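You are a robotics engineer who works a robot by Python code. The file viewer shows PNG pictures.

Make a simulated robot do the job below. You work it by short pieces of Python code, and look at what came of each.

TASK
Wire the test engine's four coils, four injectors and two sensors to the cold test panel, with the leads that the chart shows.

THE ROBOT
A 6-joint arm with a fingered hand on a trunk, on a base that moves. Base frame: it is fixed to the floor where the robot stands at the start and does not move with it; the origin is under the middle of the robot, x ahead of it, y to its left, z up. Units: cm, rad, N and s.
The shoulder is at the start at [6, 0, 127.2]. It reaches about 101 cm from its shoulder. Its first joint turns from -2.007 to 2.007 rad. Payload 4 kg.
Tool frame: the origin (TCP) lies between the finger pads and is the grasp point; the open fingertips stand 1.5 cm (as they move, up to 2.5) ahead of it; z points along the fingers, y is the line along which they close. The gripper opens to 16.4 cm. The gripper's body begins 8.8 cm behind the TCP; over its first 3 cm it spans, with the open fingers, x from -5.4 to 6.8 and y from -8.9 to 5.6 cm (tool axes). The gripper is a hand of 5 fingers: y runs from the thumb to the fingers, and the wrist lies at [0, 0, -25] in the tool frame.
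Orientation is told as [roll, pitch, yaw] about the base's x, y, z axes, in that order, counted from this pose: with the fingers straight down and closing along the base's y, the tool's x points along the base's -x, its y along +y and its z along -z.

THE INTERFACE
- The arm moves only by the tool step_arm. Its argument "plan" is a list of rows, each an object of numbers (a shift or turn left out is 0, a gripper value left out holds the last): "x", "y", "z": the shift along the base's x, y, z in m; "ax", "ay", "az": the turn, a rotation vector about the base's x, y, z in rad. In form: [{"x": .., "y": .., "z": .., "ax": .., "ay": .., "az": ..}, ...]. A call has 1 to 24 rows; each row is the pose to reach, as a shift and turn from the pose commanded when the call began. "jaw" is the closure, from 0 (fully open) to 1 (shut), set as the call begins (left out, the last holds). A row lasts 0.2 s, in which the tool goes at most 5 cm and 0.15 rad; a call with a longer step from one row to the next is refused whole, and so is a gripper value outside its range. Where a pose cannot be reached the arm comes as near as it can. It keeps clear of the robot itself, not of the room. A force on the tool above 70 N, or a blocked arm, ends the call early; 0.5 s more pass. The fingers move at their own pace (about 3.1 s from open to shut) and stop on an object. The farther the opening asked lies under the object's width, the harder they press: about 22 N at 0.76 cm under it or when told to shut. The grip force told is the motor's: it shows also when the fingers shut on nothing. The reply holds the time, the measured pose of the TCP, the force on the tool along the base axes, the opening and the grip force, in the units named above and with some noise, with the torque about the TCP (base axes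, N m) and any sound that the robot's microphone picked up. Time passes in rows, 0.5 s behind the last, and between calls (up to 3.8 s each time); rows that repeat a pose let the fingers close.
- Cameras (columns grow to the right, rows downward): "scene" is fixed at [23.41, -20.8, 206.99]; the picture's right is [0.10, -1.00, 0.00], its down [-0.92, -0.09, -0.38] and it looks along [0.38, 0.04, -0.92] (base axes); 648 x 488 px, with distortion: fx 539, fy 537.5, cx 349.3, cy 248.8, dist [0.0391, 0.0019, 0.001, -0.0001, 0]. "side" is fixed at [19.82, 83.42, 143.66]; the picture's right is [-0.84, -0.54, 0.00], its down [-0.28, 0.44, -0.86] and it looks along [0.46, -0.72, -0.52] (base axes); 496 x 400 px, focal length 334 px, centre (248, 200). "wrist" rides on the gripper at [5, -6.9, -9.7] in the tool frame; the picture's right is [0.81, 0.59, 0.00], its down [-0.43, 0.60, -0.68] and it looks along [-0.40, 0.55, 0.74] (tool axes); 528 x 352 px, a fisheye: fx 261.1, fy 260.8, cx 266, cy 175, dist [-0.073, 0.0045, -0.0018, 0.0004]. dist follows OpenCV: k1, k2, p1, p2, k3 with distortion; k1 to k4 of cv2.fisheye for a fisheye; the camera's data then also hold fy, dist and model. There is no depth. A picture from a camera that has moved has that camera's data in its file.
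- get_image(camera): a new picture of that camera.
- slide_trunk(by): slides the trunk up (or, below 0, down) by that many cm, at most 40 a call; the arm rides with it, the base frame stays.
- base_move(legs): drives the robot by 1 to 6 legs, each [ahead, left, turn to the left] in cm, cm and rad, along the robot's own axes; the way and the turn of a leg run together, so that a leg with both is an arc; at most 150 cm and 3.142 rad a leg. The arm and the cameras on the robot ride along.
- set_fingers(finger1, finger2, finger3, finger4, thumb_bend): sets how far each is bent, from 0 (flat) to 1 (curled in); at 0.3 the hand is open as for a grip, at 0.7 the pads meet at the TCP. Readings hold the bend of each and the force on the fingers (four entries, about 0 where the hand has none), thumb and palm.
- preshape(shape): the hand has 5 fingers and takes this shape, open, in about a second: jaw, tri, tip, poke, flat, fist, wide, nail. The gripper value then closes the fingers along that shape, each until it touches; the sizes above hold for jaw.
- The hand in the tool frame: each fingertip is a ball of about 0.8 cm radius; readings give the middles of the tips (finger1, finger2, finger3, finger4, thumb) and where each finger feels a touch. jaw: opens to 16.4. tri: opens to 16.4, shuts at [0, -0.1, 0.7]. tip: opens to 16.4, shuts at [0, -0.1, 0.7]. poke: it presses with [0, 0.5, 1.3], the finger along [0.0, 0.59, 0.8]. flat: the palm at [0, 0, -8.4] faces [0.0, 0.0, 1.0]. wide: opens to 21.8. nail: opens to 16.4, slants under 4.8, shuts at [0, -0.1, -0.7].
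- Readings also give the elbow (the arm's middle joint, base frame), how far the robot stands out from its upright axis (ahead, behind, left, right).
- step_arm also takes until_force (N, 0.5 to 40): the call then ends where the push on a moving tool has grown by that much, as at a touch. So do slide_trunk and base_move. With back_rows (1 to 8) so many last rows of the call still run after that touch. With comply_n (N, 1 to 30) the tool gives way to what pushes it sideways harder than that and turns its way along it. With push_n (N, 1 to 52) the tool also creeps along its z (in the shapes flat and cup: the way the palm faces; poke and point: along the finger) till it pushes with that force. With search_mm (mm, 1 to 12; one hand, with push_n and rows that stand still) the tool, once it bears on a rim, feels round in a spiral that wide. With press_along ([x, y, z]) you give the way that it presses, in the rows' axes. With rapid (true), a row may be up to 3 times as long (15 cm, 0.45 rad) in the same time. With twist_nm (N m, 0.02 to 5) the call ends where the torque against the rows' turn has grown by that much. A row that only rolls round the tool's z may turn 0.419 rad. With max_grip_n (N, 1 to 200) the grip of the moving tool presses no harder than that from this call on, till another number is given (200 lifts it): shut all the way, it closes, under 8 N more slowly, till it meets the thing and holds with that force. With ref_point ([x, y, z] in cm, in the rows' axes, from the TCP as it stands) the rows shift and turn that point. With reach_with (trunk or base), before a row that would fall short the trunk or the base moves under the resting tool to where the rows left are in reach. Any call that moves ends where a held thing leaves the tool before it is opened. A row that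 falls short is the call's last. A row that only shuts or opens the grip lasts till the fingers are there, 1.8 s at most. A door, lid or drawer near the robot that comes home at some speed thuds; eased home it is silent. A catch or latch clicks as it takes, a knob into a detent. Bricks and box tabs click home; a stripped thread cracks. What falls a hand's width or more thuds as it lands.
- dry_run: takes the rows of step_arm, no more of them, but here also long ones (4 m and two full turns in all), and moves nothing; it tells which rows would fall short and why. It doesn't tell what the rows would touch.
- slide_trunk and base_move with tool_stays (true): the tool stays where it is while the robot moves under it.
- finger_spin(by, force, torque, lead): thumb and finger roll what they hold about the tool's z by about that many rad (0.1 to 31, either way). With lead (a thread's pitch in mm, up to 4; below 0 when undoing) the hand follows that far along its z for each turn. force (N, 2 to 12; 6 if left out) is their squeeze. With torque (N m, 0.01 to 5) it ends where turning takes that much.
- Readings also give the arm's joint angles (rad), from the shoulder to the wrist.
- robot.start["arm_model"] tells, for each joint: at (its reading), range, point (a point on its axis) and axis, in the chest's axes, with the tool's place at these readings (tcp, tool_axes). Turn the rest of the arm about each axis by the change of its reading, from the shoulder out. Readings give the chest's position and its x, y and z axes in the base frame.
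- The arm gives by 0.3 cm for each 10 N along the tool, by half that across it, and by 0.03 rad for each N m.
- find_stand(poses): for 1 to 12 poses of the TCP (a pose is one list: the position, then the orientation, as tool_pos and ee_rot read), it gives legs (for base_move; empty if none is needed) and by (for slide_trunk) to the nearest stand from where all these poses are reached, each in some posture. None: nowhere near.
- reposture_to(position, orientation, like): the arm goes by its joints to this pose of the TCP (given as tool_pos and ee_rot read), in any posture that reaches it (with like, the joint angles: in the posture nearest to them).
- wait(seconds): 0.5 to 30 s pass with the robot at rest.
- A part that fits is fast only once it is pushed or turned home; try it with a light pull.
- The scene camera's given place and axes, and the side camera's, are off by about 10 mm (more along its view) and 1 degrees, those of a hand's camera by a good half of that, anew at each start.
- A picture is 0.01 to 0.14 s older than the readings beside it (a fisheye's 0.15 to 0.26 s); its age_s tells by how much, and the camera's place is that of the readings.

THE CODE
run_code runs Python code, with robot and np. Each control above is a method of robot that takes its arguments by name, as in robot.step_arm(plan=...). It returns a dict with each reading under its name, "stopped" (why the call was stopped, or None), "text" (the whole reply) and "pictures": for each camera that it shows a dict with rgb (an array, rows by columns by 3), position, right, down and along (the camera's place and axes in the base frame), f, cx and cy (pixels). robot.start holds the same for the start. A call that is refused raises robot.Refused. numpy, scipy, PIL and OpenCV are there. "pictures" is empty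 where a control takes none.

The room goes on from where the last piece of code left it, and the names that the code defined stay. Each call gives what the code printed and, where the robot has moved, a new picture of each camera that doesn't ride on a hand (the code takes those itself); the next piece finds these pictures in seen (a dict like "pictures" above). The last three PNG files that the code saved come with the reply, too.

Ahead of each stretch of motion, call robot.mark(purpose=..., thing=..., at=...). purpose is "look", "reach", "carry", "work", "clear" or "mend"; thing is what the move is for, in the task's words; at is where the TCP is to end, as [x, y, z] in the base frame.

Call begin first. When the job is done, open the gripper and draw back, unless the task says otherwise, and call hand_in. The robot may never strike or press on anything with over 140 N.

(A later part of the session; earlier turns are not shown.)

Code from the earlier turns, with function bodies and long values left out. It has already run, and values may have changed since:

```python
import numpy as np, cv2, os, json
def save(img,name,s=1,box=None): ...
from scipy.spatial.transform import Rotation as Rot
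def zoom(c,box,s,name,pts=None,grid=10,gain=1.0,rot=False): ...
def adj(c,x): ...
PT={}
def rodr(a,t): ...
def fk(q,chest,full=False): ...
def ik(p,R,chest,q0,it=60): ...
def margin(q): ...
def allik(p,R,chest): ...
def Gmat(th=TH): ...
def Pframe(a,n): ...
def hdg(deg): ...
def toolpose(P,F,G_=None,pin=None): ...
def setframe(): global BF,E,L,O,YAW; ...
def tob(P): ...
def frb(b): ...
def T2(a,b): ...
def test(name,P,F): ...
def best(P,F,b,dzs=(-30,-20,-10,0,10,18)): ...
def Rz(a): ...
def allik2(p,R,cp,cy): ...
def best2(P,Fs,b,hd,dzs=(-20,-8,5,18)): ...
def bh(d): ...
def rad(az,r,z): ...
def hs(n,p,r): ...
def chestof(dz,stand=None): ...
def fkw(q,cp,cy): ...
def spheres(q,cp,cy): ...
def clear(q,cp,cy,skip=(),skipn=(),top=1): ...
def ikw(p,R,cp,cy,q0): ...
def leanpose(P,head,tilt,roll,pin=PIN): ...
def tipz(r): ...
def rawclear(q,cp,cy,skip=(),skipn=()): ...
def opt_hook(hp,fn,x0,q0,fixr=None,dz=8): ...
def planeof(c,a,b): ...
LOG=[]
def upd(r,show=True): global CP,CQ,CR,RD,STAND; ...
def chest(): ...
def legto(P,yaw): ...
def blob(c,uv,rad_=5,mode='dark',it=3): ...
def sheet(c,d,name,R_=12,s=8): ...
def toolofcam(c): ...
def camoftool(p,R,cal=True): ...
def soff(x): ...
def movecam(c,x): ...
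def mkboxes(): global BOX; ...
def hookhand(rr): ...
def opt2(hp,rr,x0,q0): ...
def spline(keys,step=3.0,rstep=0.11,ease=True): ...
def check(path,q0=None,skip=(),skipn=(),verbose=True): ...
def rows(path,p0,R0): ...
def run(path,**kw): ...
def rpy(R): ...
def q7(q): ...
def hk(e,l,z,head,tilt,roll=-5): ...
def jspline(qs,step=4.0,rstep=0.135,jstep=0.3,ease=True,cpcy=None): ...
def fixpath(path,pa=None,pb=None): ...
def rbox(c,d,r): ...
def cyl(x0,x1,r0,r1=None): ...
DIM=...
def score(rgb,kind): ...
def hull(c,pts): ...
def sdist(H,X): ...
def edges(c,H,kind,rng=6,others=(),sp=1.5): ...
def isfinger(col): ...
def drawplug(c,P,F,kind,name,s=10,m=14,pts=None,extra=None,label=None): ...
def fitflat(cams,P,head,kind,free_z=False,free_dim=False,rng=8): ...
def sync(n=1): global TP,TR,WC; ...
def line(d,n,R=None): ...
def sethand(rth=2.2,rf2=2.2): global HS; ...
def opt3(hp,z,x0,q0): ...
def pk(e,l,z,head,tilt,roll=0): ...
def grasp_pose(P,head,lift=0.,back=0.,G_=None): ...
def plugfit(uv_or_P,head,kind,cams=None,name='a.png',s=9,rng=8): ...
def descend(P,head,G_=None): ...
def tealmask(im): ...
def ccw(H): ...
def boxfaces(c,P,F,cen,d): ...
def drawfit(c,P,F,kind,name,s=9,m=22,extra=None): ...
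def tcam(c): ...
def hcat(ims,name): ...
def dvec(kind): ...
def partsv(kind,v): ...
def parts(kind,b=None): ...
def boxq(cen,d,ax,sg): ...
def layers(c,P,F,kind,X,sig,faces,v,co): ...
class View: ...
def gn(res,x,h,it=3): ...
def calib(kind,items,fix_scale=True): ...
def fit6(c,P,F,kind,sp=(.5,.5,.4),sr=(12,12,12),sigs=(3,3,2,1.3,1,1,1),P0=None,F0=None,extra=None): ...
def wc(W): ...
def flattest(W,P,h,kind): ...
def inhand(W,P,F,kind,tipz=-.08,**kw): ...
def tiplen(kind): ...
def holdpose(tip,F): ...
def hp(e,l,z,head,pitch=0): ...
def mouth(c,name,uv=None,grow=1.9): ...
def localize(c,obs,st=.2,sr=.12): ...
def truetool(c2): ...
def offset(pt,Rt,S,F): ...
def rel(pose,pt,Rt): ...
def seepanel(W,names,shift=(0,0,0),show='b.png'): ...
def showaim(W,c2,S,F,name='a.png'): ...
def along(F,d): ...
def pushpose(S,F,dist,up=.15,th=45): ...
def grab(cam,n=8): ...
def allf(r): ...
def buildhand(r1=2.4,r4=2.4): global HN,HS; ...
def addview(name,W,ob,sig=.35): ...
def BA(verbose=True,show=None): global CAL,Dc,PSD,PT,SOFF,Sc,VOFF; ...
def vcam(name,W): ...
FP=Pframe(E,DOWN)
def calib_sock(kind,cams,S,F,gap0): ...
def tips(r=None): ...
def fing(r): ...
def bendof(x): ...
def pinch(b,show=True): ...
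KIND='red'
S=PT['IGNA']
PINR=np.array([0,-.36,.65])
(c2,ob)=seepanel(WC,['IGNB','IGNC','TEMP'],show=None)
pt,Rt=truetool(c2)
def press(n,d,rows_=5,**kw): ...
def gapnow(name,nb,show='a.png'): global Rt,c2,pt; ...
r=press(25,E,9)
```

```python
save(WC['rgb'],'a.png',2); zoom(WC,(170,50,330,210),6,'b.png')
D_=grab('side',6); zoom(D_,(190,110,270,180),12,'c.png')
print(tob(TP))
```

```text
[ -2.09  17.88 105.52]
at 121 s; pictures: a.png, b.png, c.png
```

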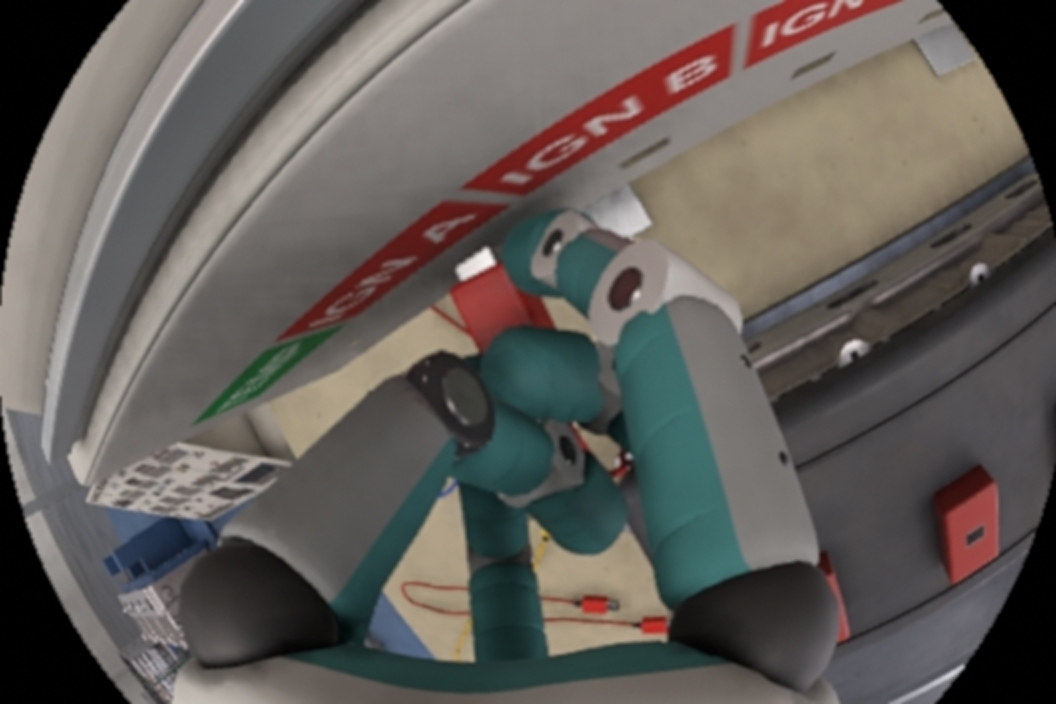

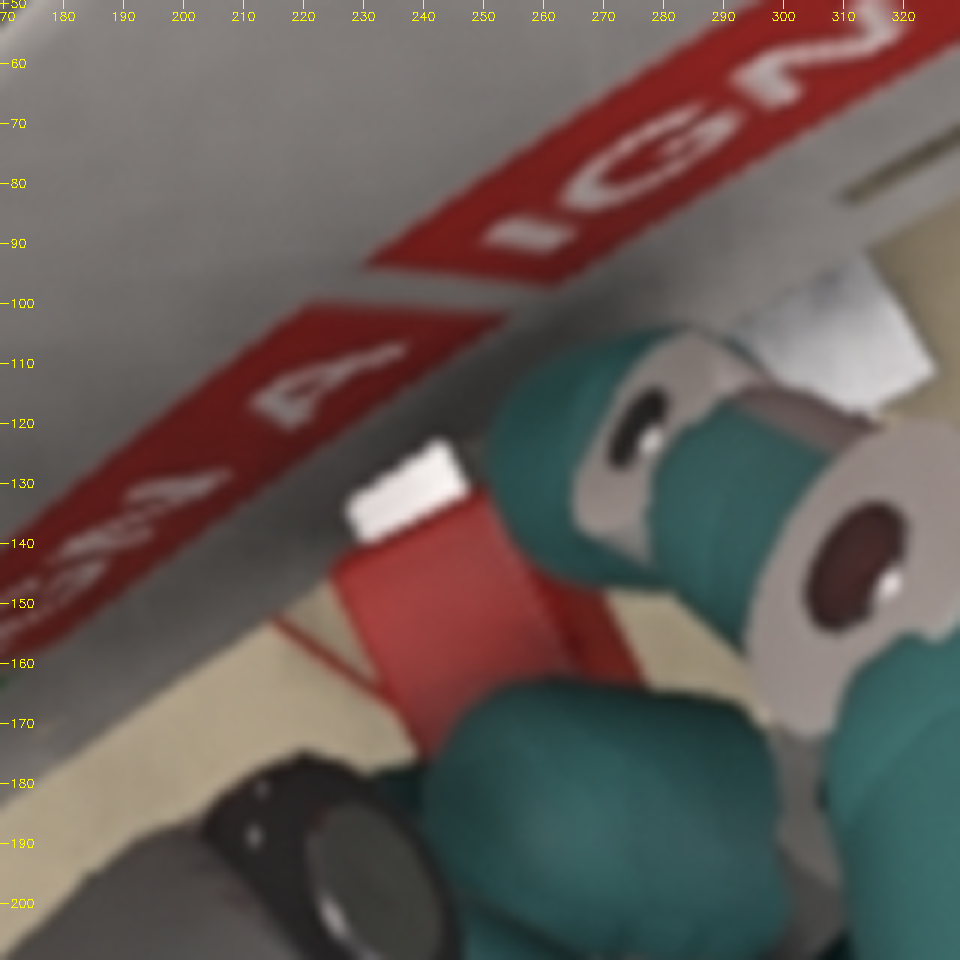

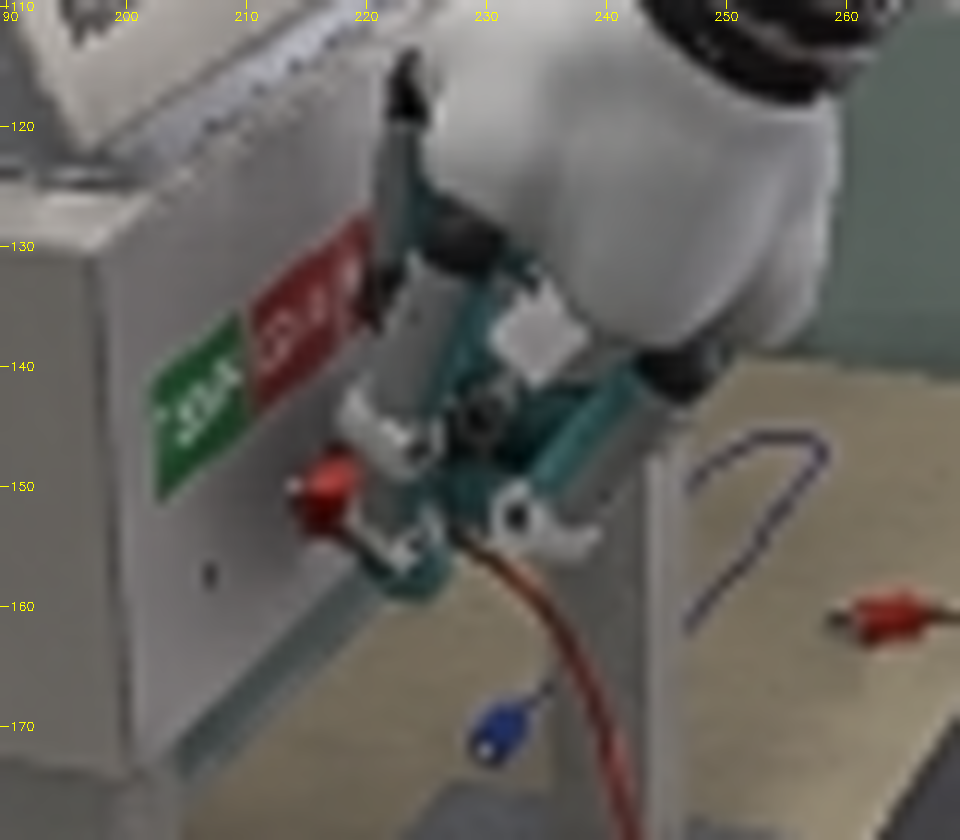

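```python
robot.mark(purpose='work',thing='red lead plug in IGN A: check with a light pull',at=(TP-E*1.2).round(1).tolist())
r=run(line(-E*1.15,3)); fing(r)
r=pinch(.62); 
r=upd(robot.wait(seconds=.5)); fing(r); sync(4)
def seepanel(W,names,shift=(0,0,0),show=None):
    c=wc(W); cs=dict(c); cs['position']=c['position']+np.array(shift)@BF
    ob={k:mouth(cs,k) for k in names}; ob={k:v for k,v in ob.items() if v is not None}
    if show and ob: sheet(W,ob,show,16,7)
    return (localize(c,ob) if ob else cs),ob
gapnow('IGNA',['IGNB','IGNC','TEMP'])
```

```text
t=121.7 tcp [ 74.21  12.46 105.21] F [0.7, 2.3, 0.7] q [ 0.48  0.72  2.04 -1.   -0.32 -2.57] stop: None ['touch: [[0.98, -1.0, 0.9], -, -, [-0.9, -0.31, 0.78], -]', "joints allow a turn about the tool's z of: [5.585, -0.349]"]
   err [ 0.65  0.38 -0.2 ] [ 0.1  -0.44 -0.1 ] bench [ -2.52  18.09 105.32]
   bend 0.64 0.66 f1 [ 1.64 -1.01  0.92] f4 [-1.33 -0.3   0.72] forces [5.2, 0.1, 0.0, 7.2, 0.0, 0.0] F bench [1.2 2.1 0.7]
t=122.8 tcp [ 74.22  12.3  105.39] F [0.03, 0.4, 0.07] q [ 0.48  0.72  2.04 -1.   -0.32 -2.57] stop: None 
   bend 0.62 0.62 f1 [ 2.27 -0.8   0.7 ] f4 [-2.32 -0.7   0.67] forces [0.0, 0.1, 0.0, 0.1, 0.0, 0.0] F bench [0.1 0.4 0.1]
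t=123.3 tcp [ 74.22  12.31 105.39] F [0.38, 0.02, -0.06] q [ 0.48  0.72  2.04 -1.   -0.32 -2.57] stop: None 
   bend 0.62 0.62 f1 [ 2.32 -0.87  0.58] f4 [-2.32 -0.7   0.67] forces [0.1, 0.0, 0.0, 0.1, 0.0, 0.1] F bench [ 0.4 -0.1 -0.1]
view shift (bench) [-2.43 -4.78  9.15] rot [ 0.05 -0.03  0.04] sd [0.06 0.08 0.15] res {'IGNB': [0.1, -0.3], 'TEMP': [-0.0, 0.8]}
gap 0.45 [-1.85  0.   -0.02] {'x': [-0.2, 0.0, -0.02, -0.43, -3.56, 3.86, -0.18, 0.03], 'sd': [0.03, 0.06, 0.11, 1.89, 1.95, 1.38], 'cost': 87} 
 tips from socket [[-3.93, 7.22, -9.46], [-4.02, 2.58, -9.28]]
at 123 s; pictures: scene, side, a.png
```

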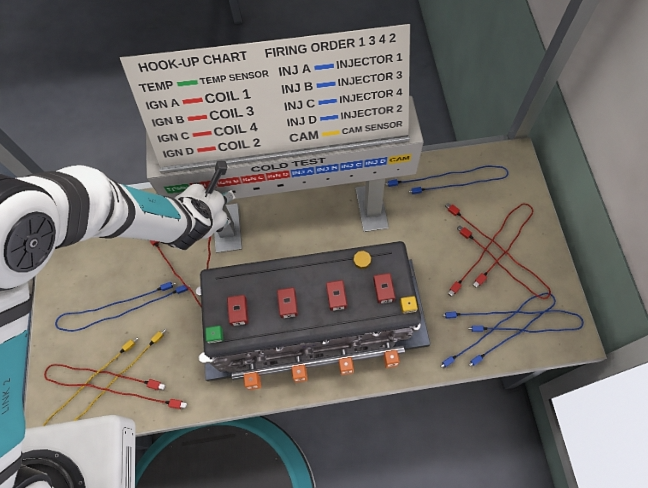

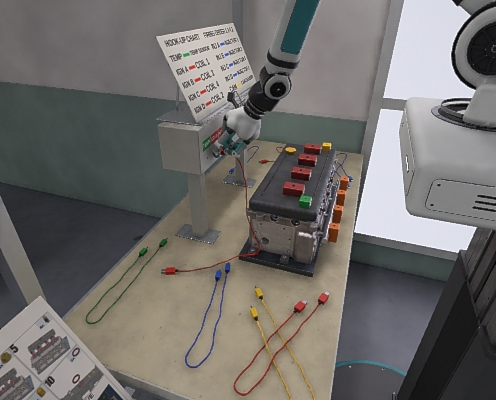

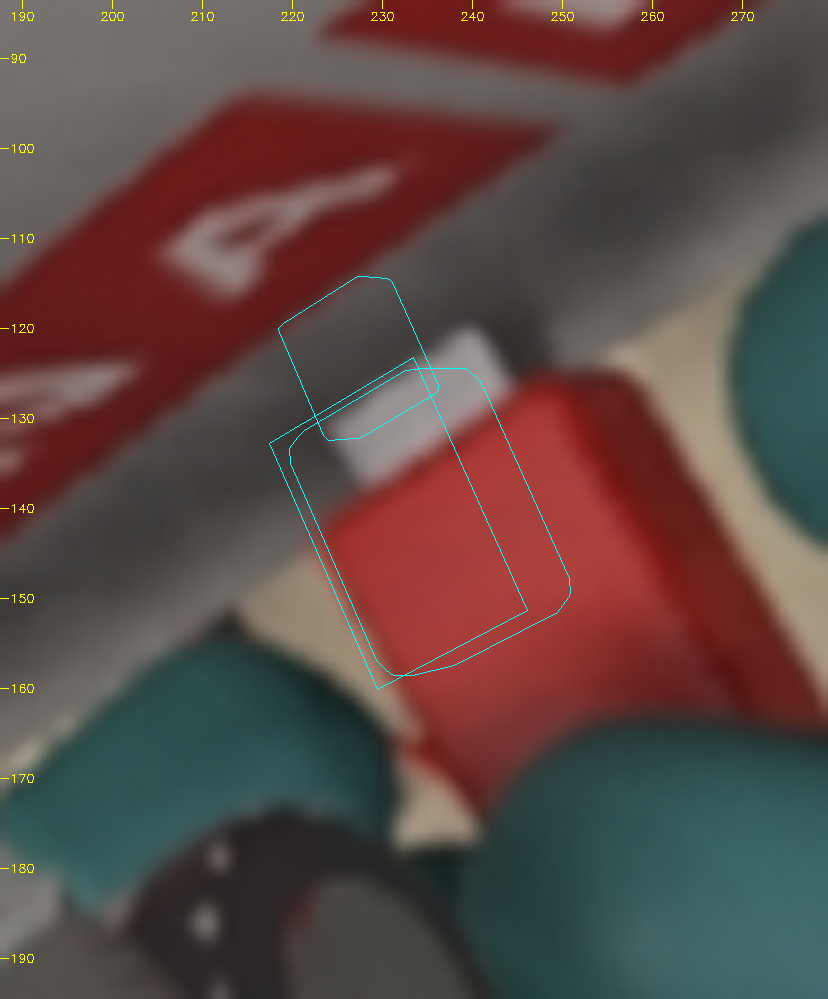

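```python
zoom(WC,(170,70,330,230),5,'a.png')
r=pinch(.76); r=upd(robot.wait(seconds=.6)); fing(r); sync(4); zoom(WC,(170,70,330,230),5,'b.png')
```

```text
t=124.6 tcp [ 74.27  12.34 105.41] F [0.47, 0.6, 0.19] q [ 0.48  0.72  2.04 -1.   -0.32 -2.57] stop: None ['touch: [[1.02, -0.41, 0.7], -, -, [-0.9, -0.4, 0.69], -]']
   bend 0.66 0.66 f1 [ 1.55 -0.37  0.73] f4 [-1.54 -0.46  0.73] forces [4.7, 0.0, 0.0, 5.5, 0.1, 0.1] F bench [0.6 0.5 0.2]
t=125.2 tcp [ 74.26  12.34 105.4 ] F [2.12, 1.32, 0.7] q [ 0.48  0.72  2.04 -1.   -0.32 -2.57] stop: None ['touch: [[1.01, -0.47, 0.63], -, -, [-0.89, -0.44, 0.7], -]']
   bend 0.66 0.66 f1 [ 1.55 -0.37  0.73] f4 [-1.54 -0.46  0.73] forces [4.8, 0.1, 0.0, 5.5, 0.0, 0.0] F bench [2.4 0.8 0.7]
at 125 s; pictures: scene, side, a.png, b.png
```

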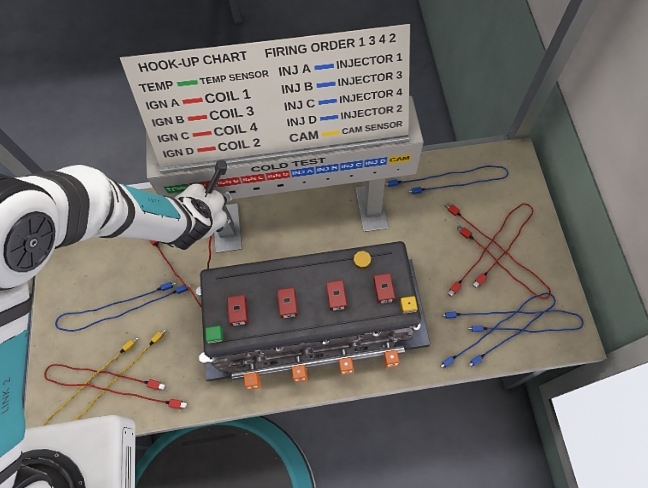

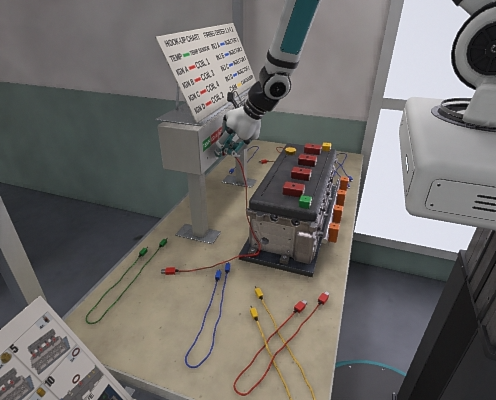

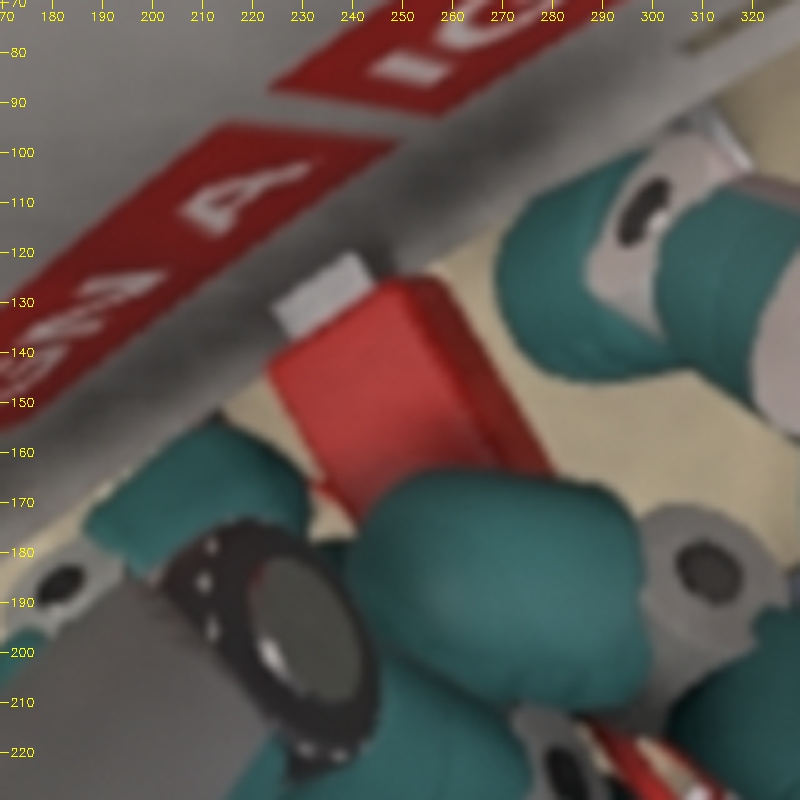

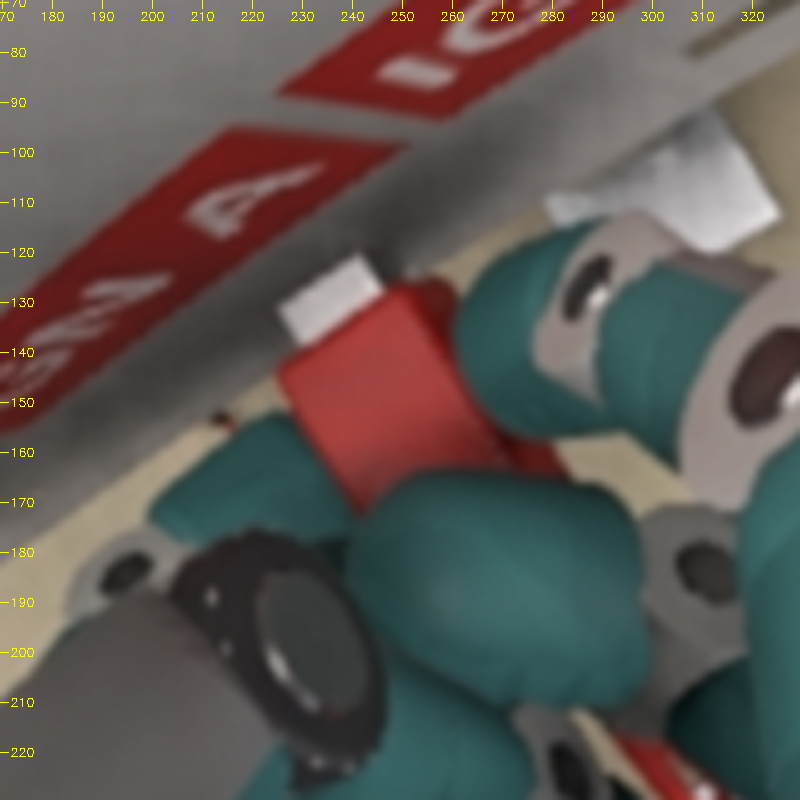

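```python
r=upd(robot.step_arm(plan=rows(line(-E*.45,3),TP,TR)+rows(line(-E*.45,1),TP,TR)*3)); fing(r); sync(4); zoom(WC,(170,70,330,230),5,'a.png'); print(tob(TP))
import linecache
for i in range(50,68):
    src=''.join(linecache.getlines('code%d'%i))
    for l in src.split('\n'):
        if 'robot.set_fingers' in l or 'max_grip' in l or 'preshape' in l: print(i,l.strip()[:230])
```

```text
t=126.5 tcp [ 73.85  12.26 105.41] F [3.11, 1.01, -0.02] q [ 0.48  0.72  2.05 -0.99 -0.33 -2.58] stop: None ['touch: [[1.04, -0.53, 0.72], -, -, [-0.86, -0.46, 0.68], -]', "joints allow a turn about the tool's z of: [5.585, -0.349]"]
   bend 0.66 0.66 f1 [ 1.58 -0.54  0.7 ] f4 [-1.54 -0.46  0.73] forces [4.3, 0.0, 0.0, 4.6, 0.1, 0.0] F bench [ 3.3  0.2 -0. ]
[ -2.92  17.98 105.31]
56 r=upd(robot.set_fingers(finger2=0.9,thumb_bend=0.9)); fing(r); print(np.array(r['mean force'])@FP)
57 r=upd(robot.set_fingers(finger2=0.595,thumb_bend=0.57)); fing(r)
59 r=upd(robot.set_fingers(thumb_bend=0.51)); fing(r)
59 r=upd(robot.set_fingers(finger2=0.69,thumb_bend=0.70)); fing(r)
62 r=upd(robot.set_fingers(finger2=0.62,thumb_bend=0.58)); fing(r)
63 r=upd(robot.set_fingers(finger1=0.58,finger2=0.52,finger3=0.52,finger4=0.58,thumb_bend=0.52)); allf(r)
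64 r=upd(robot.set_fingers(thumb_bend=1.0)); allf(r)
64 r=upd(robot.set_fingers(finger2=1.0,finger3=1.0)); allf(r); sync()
at 127 s; pictures: scene, side, a.png
```

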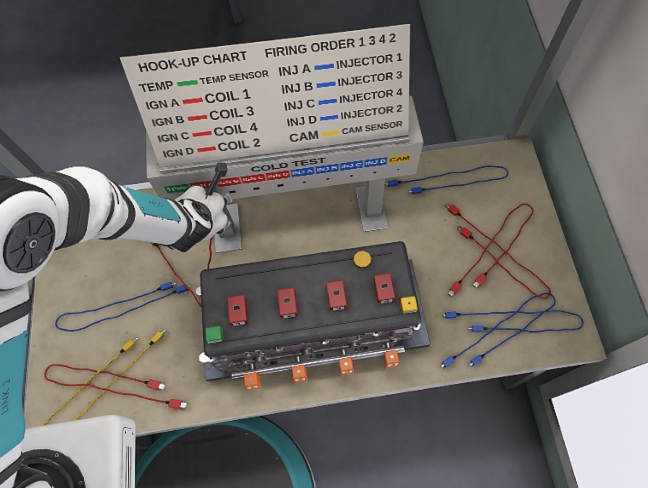

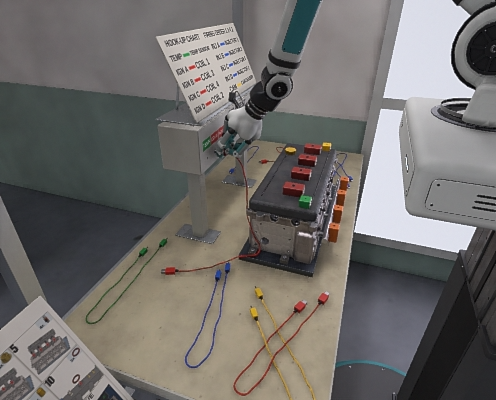

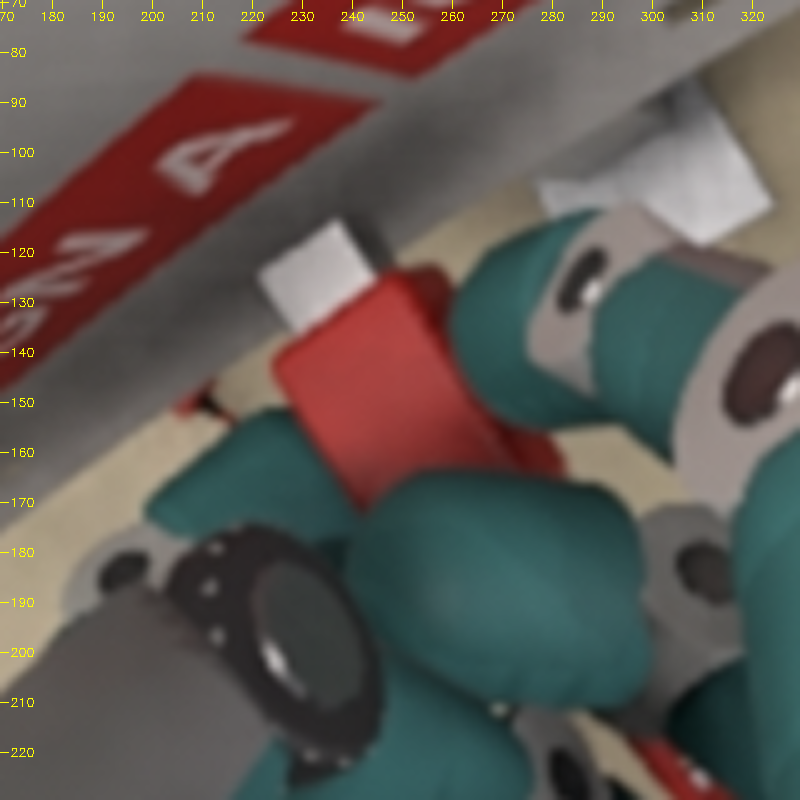

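```python
last=None
for r in LOG:
    if r['clock']>112: break
    key=(tuple(r['bend']),tuple(r['fingertips'][4]))
    if key!=last: print('%.1f'%r['clock'],r['shape'],r['bend'],'f2',r['fingertips'][1],'th',r['fingertips'][4],r['finger forces'],r['grip_force'],r['grip_width'])
    last=key
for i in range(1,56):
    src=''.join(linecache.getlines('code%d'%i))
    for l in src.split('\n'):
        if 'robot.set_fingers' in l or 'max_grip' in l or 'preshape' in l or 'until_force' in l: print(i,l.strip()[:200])
print({k:v for k,v in robot.start.items() if k not in('pictures','arm_model','text')})
```

```text
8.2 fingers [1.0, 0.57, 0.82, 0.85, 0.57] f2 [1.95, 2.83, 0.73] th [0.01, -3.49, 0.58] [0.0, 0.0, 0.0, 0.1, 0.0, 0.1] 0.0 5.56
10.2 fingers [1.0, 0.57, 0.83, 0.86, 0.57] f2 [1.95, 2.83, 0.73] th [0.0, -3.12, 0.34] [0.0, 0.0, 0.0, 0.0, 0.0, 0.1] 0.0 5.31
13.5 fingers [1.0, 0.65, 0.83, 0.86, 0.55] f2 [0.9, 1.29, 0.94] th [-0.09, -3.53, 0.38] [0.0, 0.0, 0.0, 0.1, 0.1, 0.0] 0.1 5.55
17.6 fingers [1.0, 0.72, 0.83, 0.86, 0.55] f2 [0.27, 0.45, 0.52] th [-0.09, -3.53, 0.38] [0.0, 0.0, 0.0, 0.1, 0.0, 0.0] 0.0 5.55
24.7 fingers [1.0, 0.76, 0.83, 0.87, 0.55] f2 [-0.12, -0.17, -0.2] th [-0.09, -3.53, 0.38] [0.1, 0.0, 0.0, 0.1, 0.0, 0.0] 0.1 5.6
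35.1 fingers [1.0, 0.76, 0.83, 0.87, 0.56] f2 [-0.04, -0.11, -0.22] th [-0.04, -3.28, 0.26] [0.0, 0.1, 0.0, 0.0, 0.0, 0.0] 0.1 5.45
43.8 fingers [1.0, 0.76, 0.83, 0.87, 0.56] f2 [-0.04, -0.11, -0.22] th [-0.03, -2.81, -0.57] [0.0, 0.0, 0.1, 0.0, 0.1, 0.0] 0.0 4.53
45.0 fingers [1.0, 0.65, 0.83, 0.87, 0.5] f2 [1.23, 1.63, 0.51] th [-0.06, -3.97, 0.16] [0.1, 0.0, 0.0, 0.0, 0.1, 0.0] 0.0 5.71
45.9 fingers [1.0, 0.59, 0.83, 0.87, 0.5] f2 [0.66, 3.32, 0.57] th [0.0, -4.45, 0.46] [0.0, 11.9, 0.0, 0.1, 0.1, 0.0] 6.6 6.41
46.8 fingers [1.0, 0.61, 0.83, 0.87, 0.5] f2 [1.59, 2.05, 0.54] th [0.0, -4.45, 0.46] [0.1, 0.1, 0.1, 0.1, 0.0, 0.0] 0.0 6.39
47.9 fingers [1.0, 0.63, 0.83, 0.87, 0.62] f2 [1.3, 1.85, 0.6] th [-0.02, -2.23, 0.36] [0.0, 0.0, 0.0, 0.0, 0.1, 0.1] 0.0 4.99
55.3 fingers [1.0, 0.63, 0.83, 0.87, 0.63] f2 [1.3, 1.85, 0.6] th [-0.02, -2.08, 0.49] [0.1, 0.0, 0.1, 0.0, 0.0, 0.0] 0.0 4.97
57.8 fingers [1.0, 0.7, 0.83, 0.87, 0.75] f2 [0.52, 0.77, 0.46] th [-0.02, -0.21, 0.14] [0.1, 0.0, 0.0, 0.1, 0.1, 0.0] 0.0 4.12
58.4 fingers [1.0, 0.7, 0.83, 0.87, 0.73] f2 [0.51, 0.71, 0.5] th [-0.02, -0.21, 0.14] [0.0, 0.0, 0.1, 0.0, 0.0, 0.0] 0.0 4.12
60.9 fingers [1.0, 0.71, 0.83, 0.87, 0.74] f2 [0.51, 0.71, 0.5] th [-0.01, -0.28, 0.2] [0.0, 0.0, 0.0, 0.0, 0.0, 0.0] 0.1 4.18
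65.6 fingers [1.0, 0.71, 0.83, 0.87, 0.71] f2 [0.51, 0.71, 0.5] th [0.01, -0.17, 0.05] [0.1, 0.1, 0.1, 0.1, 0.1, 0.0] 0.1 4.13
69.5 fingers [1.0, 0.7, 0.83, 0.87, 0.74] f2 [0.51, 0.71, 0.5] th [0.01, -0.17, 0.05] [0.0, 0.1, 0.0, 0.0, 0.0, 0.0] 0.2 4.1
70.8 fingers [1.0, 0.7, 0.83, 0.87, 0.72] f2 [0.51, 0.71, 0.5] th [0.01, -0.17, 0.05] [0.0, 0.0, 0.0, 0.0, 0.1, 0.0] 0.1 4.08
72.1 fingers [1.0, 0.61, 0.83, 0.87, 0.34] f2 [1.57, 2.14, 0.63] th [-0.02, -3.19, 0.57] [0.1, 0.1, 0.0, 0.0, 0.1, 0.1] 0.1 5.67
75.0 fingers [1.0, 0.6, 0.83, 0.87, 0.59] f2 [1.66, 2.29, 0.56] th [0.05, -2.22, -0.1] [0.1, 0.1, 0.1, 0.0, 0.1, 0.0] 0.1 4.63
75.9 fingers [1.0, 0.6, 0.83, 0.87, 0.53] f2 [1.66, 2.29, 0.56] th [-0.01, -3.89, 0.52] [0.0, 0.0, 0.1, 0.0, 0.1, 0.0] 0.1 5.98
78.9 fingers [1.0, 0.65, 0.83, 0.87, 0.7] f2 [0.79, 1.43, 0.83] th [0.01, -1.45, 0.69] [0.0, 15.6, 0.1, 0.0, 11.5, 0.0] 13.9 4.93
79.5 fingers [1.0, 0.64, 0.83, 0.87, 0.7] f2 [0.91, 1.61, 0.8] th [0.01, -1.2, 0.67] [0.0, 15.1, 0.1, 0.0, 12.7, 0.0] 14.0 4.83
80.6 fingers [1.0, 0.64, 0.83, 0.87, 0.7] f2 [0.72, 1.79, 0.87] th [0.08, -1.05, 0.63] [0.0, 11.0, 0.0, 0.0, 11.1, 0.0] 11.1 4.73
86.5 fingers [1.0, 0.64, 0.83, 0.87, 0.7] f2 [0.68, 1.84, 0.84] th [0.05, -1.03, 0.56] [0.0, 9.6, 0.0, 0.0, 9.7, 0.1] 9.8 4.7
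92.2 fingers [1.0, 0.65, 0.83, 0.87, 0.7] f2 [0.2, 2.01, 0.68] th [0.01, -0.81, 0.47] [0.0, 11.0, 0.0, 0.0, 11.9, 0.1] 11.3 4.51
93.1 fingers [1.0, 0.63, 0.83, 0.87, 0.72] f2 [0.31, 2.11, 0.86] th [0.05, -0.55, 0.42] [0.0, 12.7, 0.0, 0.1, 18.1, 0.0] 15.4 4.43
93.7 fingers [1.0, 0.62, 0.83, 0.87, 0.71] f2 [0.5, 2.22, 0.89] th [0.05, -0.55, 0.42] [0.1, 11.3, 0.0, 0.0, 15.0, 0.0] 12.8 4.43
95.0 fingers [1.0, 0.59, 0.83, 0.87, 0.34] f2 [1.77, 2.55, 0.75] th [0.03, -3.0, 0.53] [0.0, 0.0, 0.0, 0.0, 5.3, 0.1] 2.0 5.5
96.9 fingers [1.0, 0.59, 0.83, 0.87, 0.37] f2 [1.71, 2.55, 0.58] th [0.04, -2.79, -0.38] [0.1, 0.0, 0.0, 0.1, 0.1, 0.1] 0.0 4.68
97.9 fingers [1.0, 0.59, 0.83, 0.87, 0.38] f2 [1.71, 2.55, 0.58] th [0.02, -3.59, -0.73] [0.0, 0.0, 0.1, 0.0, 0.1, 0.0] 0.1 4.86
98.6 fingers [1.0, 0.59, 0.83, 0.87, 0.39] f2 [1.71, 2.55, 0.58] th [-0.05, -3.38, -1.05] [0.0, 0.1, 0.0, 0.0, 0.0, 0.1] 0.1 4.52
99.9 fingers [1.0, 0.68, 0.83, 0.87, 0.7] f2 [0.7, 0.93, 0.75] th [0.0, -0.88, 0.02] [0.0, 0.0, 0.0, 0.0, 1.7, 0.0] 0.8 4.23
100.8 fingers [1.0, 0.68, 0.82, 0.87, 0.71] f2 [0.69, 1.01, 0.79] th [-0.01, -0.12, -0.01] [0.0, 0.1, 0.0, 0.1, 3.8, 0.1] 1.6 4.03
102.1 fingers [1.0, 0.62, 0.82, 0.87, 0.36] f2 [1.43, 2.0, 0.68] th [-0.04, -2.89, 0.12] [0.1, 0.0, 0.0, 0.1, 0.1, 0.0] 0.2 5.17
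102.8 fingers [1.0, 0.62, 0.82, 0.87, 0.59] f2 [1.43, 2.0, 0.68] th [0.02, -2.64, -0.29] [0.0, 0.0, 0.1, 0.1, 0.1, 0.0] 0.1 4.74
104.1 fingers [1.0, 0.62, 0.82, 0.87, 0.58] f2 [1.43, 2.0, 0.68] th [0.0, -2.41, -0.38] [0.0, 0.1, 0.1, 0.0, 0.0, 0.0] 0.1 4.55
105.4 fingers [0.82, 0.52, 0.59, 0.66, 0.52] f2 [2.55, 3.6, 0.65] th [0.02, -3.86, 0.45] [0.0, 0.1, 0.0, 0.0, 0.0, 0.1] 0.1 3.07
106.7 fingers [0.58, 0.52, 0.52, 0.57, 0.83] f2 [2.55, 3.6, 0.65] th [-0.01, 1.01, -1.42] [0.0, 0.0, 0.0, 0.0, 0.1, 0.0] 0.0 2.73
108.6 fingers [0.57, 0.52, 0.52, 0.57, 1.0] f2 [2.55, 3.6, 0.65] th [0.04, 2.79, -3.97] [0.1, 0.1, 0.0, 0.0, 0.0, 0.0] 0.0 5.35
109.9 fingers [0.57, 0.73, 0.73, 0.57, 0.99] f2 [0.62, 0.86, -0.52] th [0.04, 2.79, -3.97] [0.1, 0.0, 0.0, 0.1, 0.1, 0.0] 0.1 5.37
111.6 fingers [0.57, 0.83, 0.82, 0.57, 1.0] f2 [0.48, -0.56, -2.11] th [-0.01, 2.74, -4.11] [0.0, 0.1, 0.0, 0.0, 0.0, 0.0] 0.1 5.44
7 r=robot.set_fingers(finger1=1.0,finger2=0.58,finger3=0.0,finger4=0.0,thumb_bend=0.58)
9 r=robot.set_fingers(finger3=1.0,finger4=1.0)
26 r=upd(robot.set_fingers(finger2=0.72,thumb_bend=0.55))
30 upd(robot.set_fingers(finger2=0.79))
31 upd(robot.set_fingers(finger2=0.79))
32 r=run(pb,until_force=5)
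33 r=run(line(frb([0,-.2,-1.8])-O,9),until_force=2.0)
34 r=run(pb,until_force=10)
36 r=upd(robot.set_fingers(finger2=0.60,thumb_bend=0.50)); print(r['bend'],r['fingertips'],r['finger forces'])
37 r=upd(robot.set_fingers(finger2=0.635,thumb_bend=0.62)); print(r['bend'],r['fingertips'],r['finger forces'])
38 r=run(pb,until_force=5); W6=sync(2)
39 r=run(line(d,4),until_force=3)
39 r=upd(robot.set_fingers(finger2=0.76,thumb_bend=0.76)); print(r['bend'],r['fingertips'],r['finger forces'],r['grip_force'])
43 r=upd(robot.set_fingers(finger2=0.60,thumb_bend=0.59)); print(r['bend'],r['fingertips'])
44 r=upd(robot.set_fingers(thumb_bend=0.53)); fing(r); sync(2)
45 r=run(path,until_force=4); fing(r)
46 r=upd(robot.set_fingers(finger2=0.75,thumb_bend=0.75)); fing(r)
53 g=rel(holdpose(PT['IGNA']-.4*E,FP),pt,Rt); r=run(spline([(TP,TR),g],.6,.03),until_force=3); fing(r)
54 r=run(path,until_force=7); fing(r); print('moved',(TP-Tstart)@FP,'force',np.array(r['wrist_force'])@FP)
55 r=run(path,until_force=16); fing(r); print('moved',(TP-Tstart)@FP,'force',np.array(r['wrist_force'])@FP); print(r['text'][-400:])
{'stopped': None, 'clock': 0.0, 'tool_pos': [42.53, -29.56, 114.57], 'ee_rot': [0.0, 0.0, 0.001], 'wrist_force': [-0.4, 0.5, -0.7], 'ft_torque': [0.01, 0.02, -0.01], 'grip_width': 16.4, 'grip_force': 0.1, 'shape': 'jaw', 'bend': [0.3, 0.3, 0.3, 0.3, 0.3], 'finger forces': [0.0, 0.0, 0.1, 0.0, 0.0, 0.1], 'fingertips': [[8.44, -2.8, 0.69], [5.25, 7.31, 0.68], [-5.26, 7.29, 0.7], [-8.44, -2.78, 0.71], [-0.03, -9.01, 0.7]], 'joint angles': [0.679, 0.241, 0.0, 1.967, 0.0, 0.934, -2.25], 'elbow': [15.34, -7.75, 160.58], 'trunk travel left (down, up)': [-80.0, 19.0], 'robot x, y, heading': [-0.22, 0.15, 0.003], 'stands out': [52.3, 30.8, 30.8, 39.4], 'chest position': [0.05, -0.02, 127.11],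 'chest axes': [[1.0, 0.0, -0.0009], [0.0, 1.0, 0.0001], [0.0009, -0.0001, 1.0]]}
at 127 s; pictures: none, as the robot has not moved
```

```python
robot.mark(purpose='work',thing='red lead plug in IGN A: press back in',at=(TP+E*.9).round(1).tolist())
def shift(d,n=3,hold=3,**kw):
    d=np.array(d,float); pl=[dict(x=float(v[0]/100),y=float(v[1]/100),z=float(v[2]/100)) for v in [d*(i+1)/n for i in range(n)]+[d]*hold]
    r=upd(robot.step_arm(plan=pl,**kw)); fing(r); sync(4); print('   bench',tob(TP)); return r
r=shift(E*.65); i1=zoom(WC,(190,90,300,190),6,None); Wa=WC
r=shift(E*.35,2); i2=zoom(WC,(190,90,300,190),6,None); Wb=WC
hcat([i1,i2],'a.png')
```

```text
t=127.8 tcp [ 74.09  12.39 105.31] F [-2.88, -0.68, 0.41] q [ 0.48  0.72  2.04 -1.01 -0.32 -2.56] stop: None ['touch: [[0.98, -0.2, 0.69], -, -, [-0.91, -0.21, 0.62], -]', "joints allow a turn about the tool's z of: [5.585, -0.349]"]
   bend 0.66 0.67 f1 [ 1.55 -0.23  0.75] f4 [-1.51 -0.13  0.56] forces [5.4, 0.1, 0.1, 5.4, 0.0, 0.1] F bench [-3.   0.   0.4]
   bench [ -2.58  17.91 105.37]
t=128.9 tcp [ 74.36  12.62 105.34] F [-5.17, -2.1, 0.8] q [ 0.47  0.73  2.03 -1.01 -0.31 -2.55] stop: None ['touch: [[1.04, -0.08, 0.63], -, -, [-0.96, -0.08, 0.61], -]', "joints allow a turn about the tool's z of: [5.585, -0.349]"]
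   bend 0.67 0.68 f1 [ 1.61 -0.13  0.56] f4 [-1.47 -0.02  0.65] forces [6.3, 0.1, 0.0, 5.7, 0.1, 0.0] F bench [-5.5 -0.8  0.8]
   bench [ -2.3   17.89 105.29]
at 129 s; pictures: scene, side, a.png
```

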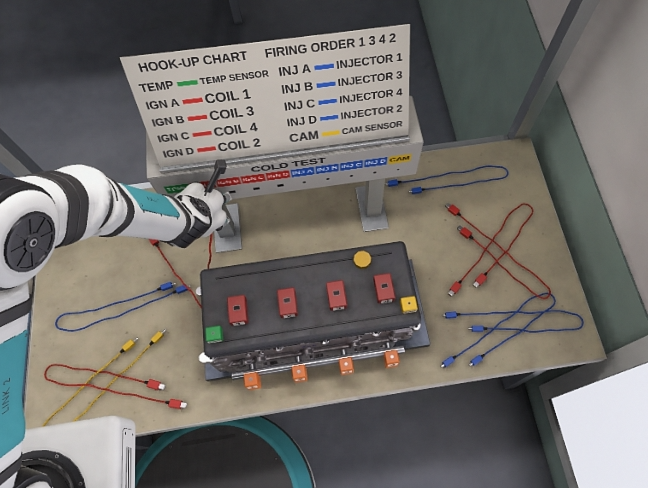

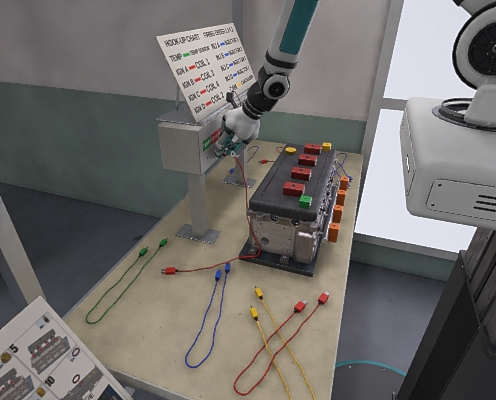

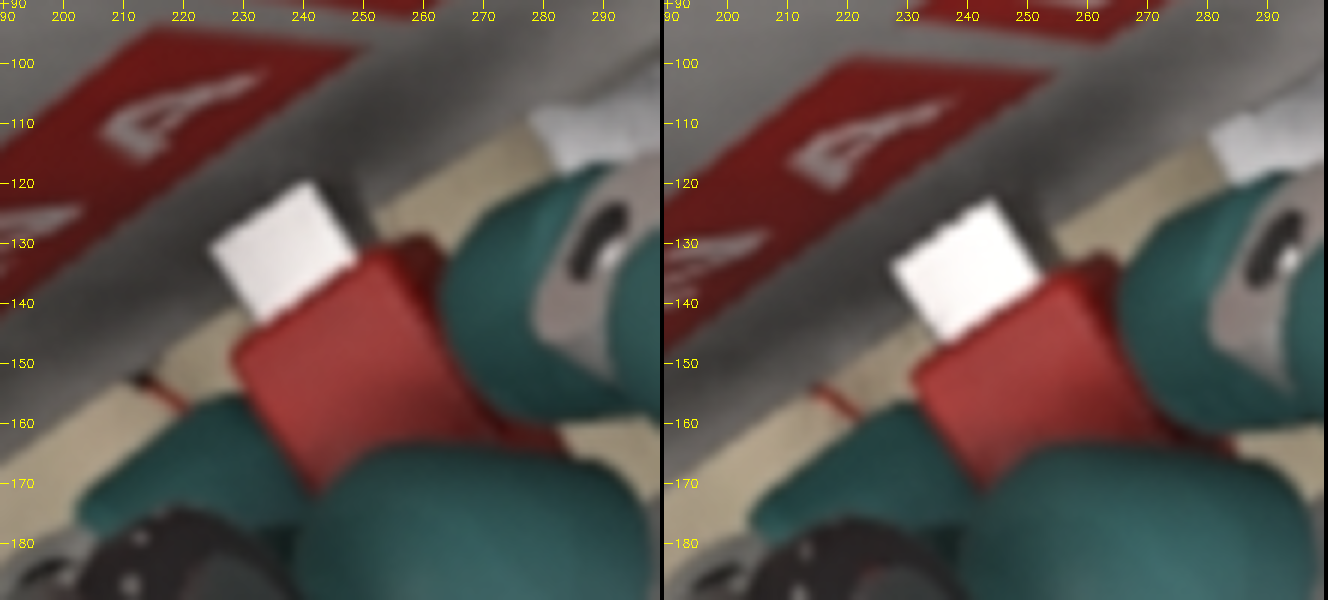

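```python
r=shift(E*.4,3); i1=zoom(WC,(190,90,300,190),6,None); Wc=WC
hcat([i2,i1],'a.png')
```

```text
t=130.2 tcp [ 74.75  12.76 105.4 ] F [-5.42, -2.29, 0.63] q [ 0.47  0.73  2.02 -1.02 -0.3  -2.54] stop: None ['touch: [[1.06, -0.04, 0.66], -, -, [-0.9, 0.0, 0.63], -]', "joints allow a turn about the tool's z of: [5.585, -0.524]"]
   bend 0.67 0.68 f1 [ 1.62 -0.01  0.55] f4 [-1.49 -0.04  0.5 ] forces [6.4, 0.0, 0.1, 5.7, 0.1, 0.0] F bench [-5.8 -0.9  0.6]
   bench [ -1.91  17.98 105.28]
at 130 s; pictures: scene, side, a.png
```

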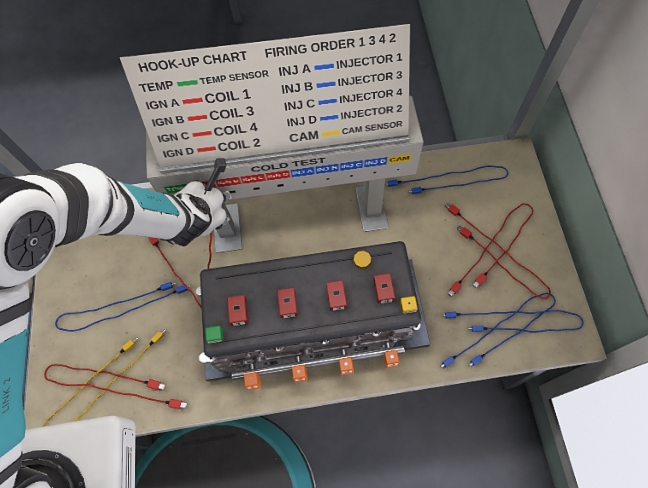

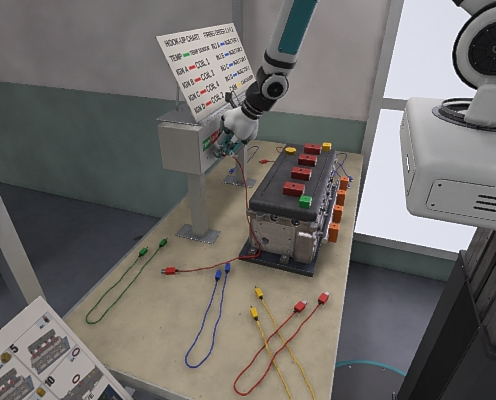

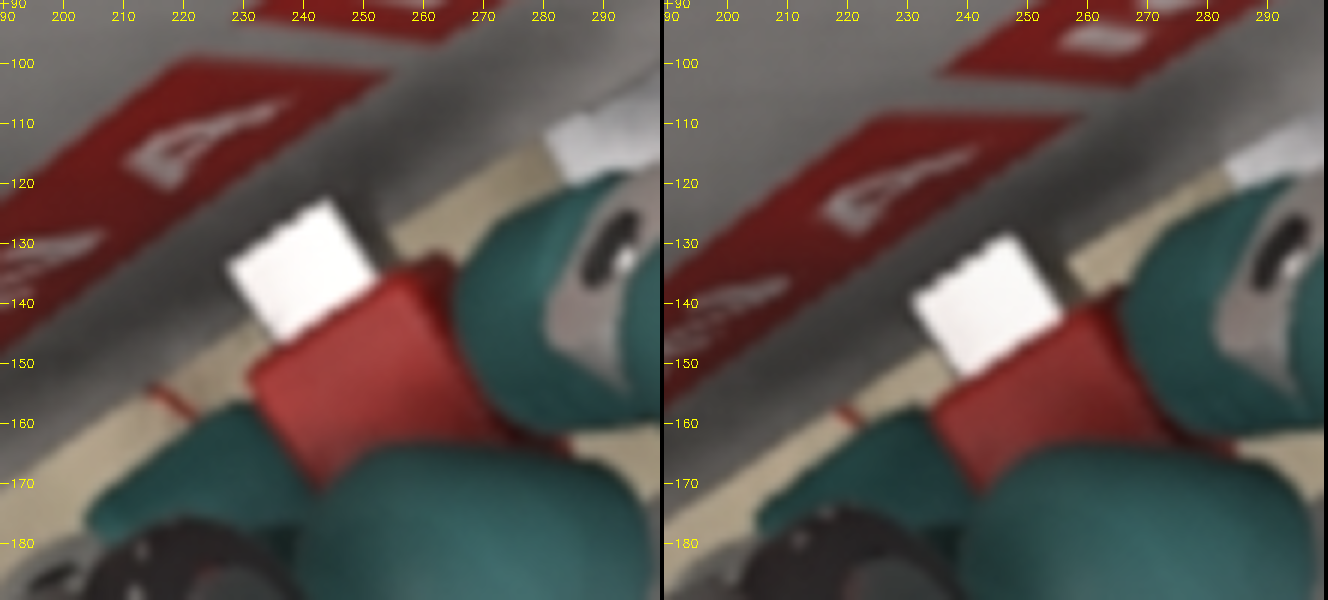

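```python
buildhand(1.2,1.2)
cp,cy=chest()
for th in (55,62,70,78):
    p,R=toolpose(S-E*4.6,FP,Gmat(np.radians(th)),PINR)
    sols=allik2(p,R,cp,cy)
    print(th,[ (np.round(s,2).tolist()) for s in sols] if sols is not None else None)
    path=spline([(TP,TR),(TP-E*2.0,TR),(p,R)],1.5,.1); check(path)
print(robot.start['arm_model'])
```

```text
55 [[0.59, 0.83, 2.19, 2.5, 0.86, 0.09], [0.59, 0.83, 2.19, -0.65, -0.86, -3.06]]
rows 7 margin -0.05 dq 0.17 q end [ 0.59  0.83  2.19 -0.65 -0.86 -3.06] min clear [(1.1, 'panel', 'f4tip', 0), (2.4, 'panel', 'f4tip', 1)] end (3.8, 'panel', 'f4tip', 6)
62 [[0.61, 0.9, 2.19, 2.51, 1.04, 0.03], [0.61, 0.9, 2.19, -0.63, -1.04, -3.11]]
rows 8 margin -0.11 dq 0.19 q end [ 0.61  0.9   2.19 -0.63 -1.04 -3.11] min clear [(1.2, 'panel', 'f4tip', 0), (2.5, 'panel', 'f4tip', 1)] end (3.8, 'panel', 'f4tip', 7)
70 [[0.64, 1.0, 2.16, 2.51, 1.24, -0.01], [0.64, 1.0, 2.16, -0.64, -1.24, 3.13]]
rows 9 margin -0.15 dq 0.20 q end [ 0.64  1.    2.16 -0.64 -1.24 -3.16] min clear [(1.2, 'panel', 'f4tip', 0), (2.6, 'panel', 'f4tip', 1)] end (3.8, 'panel', 'f4tip', 8)
78 [[0.65, 1.1, 2.11, 2.49, 1.42, -0.05], [0.65, 1.1, 2.11, -0.65, -1.42, 3.09]]
rows 10 margin -0.19 dq 0.20 q end [ 0.65  1.1   2.11 -0.65 -1.42 -3.19] min clear [(1.3, 'panel', 'f4tip', 0), (2.8, 'panel', 'f4tip', 1)] end (3.8, 'panel', 'f4tip', 9)
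{'at': [0.67963, 0.23998, 0.0, 1.96716, -0.00017, 0.93445, -2.25043], 'range': [[-1.95477, 1.95477], [-0.31416, 2.70526], [0.0, 0.0], [0.03491, 2.56563], [-2.86234, 2.86234], [-1.41372, 1.41372], [-3.00197, 3.00197]], 'point': [[5.9, 0.02, -9.96], [5.89, 0.02, 0.04], [7.84, -1.56, 10.32], [15.33, -7.63, 33.39], [25.22, -15.62, 28.84], [42.43, -29.52, 12.52], [42.44, -29.52, 5.52]], 'axis': [[0.0009, -0.0001, -1.0], [0.6285, 0.7778, 0.0004], [0.0, 0.0, 0.0], [0.6285, 0.7778, 0.0004], [0.6261, -0.5056, -0.5937], [0.6284, 0.7778, 0.0004], [0.0009, -0.0002, -1.0]], 'slides': [False, False, False, False, False, False, False], 'tcp': [42.46, -29.53, -12.48], 'tool_axes': [[-1.0, 0.0, -0.0009], [0.0, 1.0, -0.0002], [0.0009, -0.0002, -1.0]]}
at 130 s; pictures: none, as the robot has not moved
```

```python
for th in (66,72):
  for ro in (-20,-14,14,20):
    Fr=FP@Rot.from_euler('x',ro,degrees=True).as_matrix()
    p,R=toolpose(S-E*4.6,FP,Gmat(np.radians(th)),PINR); R2=R@Rz(np.radians(ro)); p=S-E*4.6-R2@PINR
    path=spline([(TP,TR),(TP-E*2.0,TR),(p,R2)],1.5,.1); print(th,ro,((np.array([[1,-.33,.65],[-1,-.33,.65]])@R2.T+p-S)@FP).round(2).tolist()); check(path)
```

```text
66 -20 [[-4.47, 0.95, -0.29], [-4.75, -0.93, 0.34]]
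rows 9 margin -0.48 dq 0.26 q end [ 0.63  0.95  2.18 -0.64 -1.14 -3.48] min clear [(1.3, 'panel', 'f4tip', 0), (2.7, 'panel', 'f4tip', 1)] end (3.6, 'panel', 'f1tip', 8)
66 -14 [[-4.51, 0.98, -0.19], [-4.71, -0.96, 0.25]]
rows 9 margin -0.38 dq 0.24 q end [ 0.63  0.95  2.18 -0.63 -1.14 -3.38] min clear [(1.2, 'panel', 'f4tip', 0), (2.6, 'panel', 'f4tip', 1)] end (3.7, 'panel', 'f1tip', 8)
66 14 [[-4.71, 0.96, 0.25], [-4.51, -0.98, -0.19]]
rows 9 margin 0.11 dq 0.13 q end [ 0.62  0.95  2.18 -0.63 -1.14 -2.89] min clear [(1.2, 'panel', 'f4tip', 0), (2.6, 'panel', 'f4tip', 1)] end (3.7, 'panel', 'f4tip', 8)
66 20 [[-4.75, 0.93, 0.34], [-4.47, -0.95, -0.29]]
rows 9 margin 0.20 dq 0.13 q end [ 0.62  0.95  2.18 -0.63 -1.14 -2.79] min clear [(1.3, 'panel', 'f4tip', 0), (2.7, 'panel', 'f4tip', 1)] end (3.6, 'panel', 'f4tip', 8)
72 -20 [[-4.5, 0.95, -0.3], [-4.71, -0.93, 0.35]]
rows 10 margin -0.51 dq 0.26 q end [ 0.64  1.03  2.15 -0.64 -1.28 -3.51] min clear [(1.2, 'panel', 'f4tip', 0), (2.7, 'panel', 'f4tip', 1)] end (3.7, 'panel', 'f1tip', 9)
72 -14 [[-4.53, 0.98, -0.2], [-4.68, -0.96, 0.26]]
rows 10 margin -0.41 dq 0.24 q end [ 0.64  1.03  2.15 -0.64 -1.28 -3.41] min clear [(1.2, 'panel', 'f4tip', 0), (2.6, 'panel', 'f4tip', 1)] end (3.7, 'panel', 'f1tip', 9)
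72 14 [[-4.68, 0.96, 0.26], [-4.53, -0.98, -0.2]]
rows 10 margin 0.08 dq 0.14 q end [ 0.64  1.03  2.15 -0.64 -1.29 -2.92] min clear [(1.2, 'panel', 'f4tip', 0), (2.6, 'panel', 'f4tip', 1)] end (3.7, 'panel', 'f4tip', 9)
72 20 [[-4.71, 0.93, 0.35], [-4.5, -0.95, -0.3]]
rows 10 margin 0.13 dq 0.13 q end [ 0.64  1.03  2.15 -0.64 -1.29 -2.82] min clear [(1.2, 'panel', 'f4tip', 0), (2.7, 'panel', 'f4tip', 1)] end (3.7, 'panel', 'f4tip', 9)
at 130 s; pictures: none, as the robot has not moved
```

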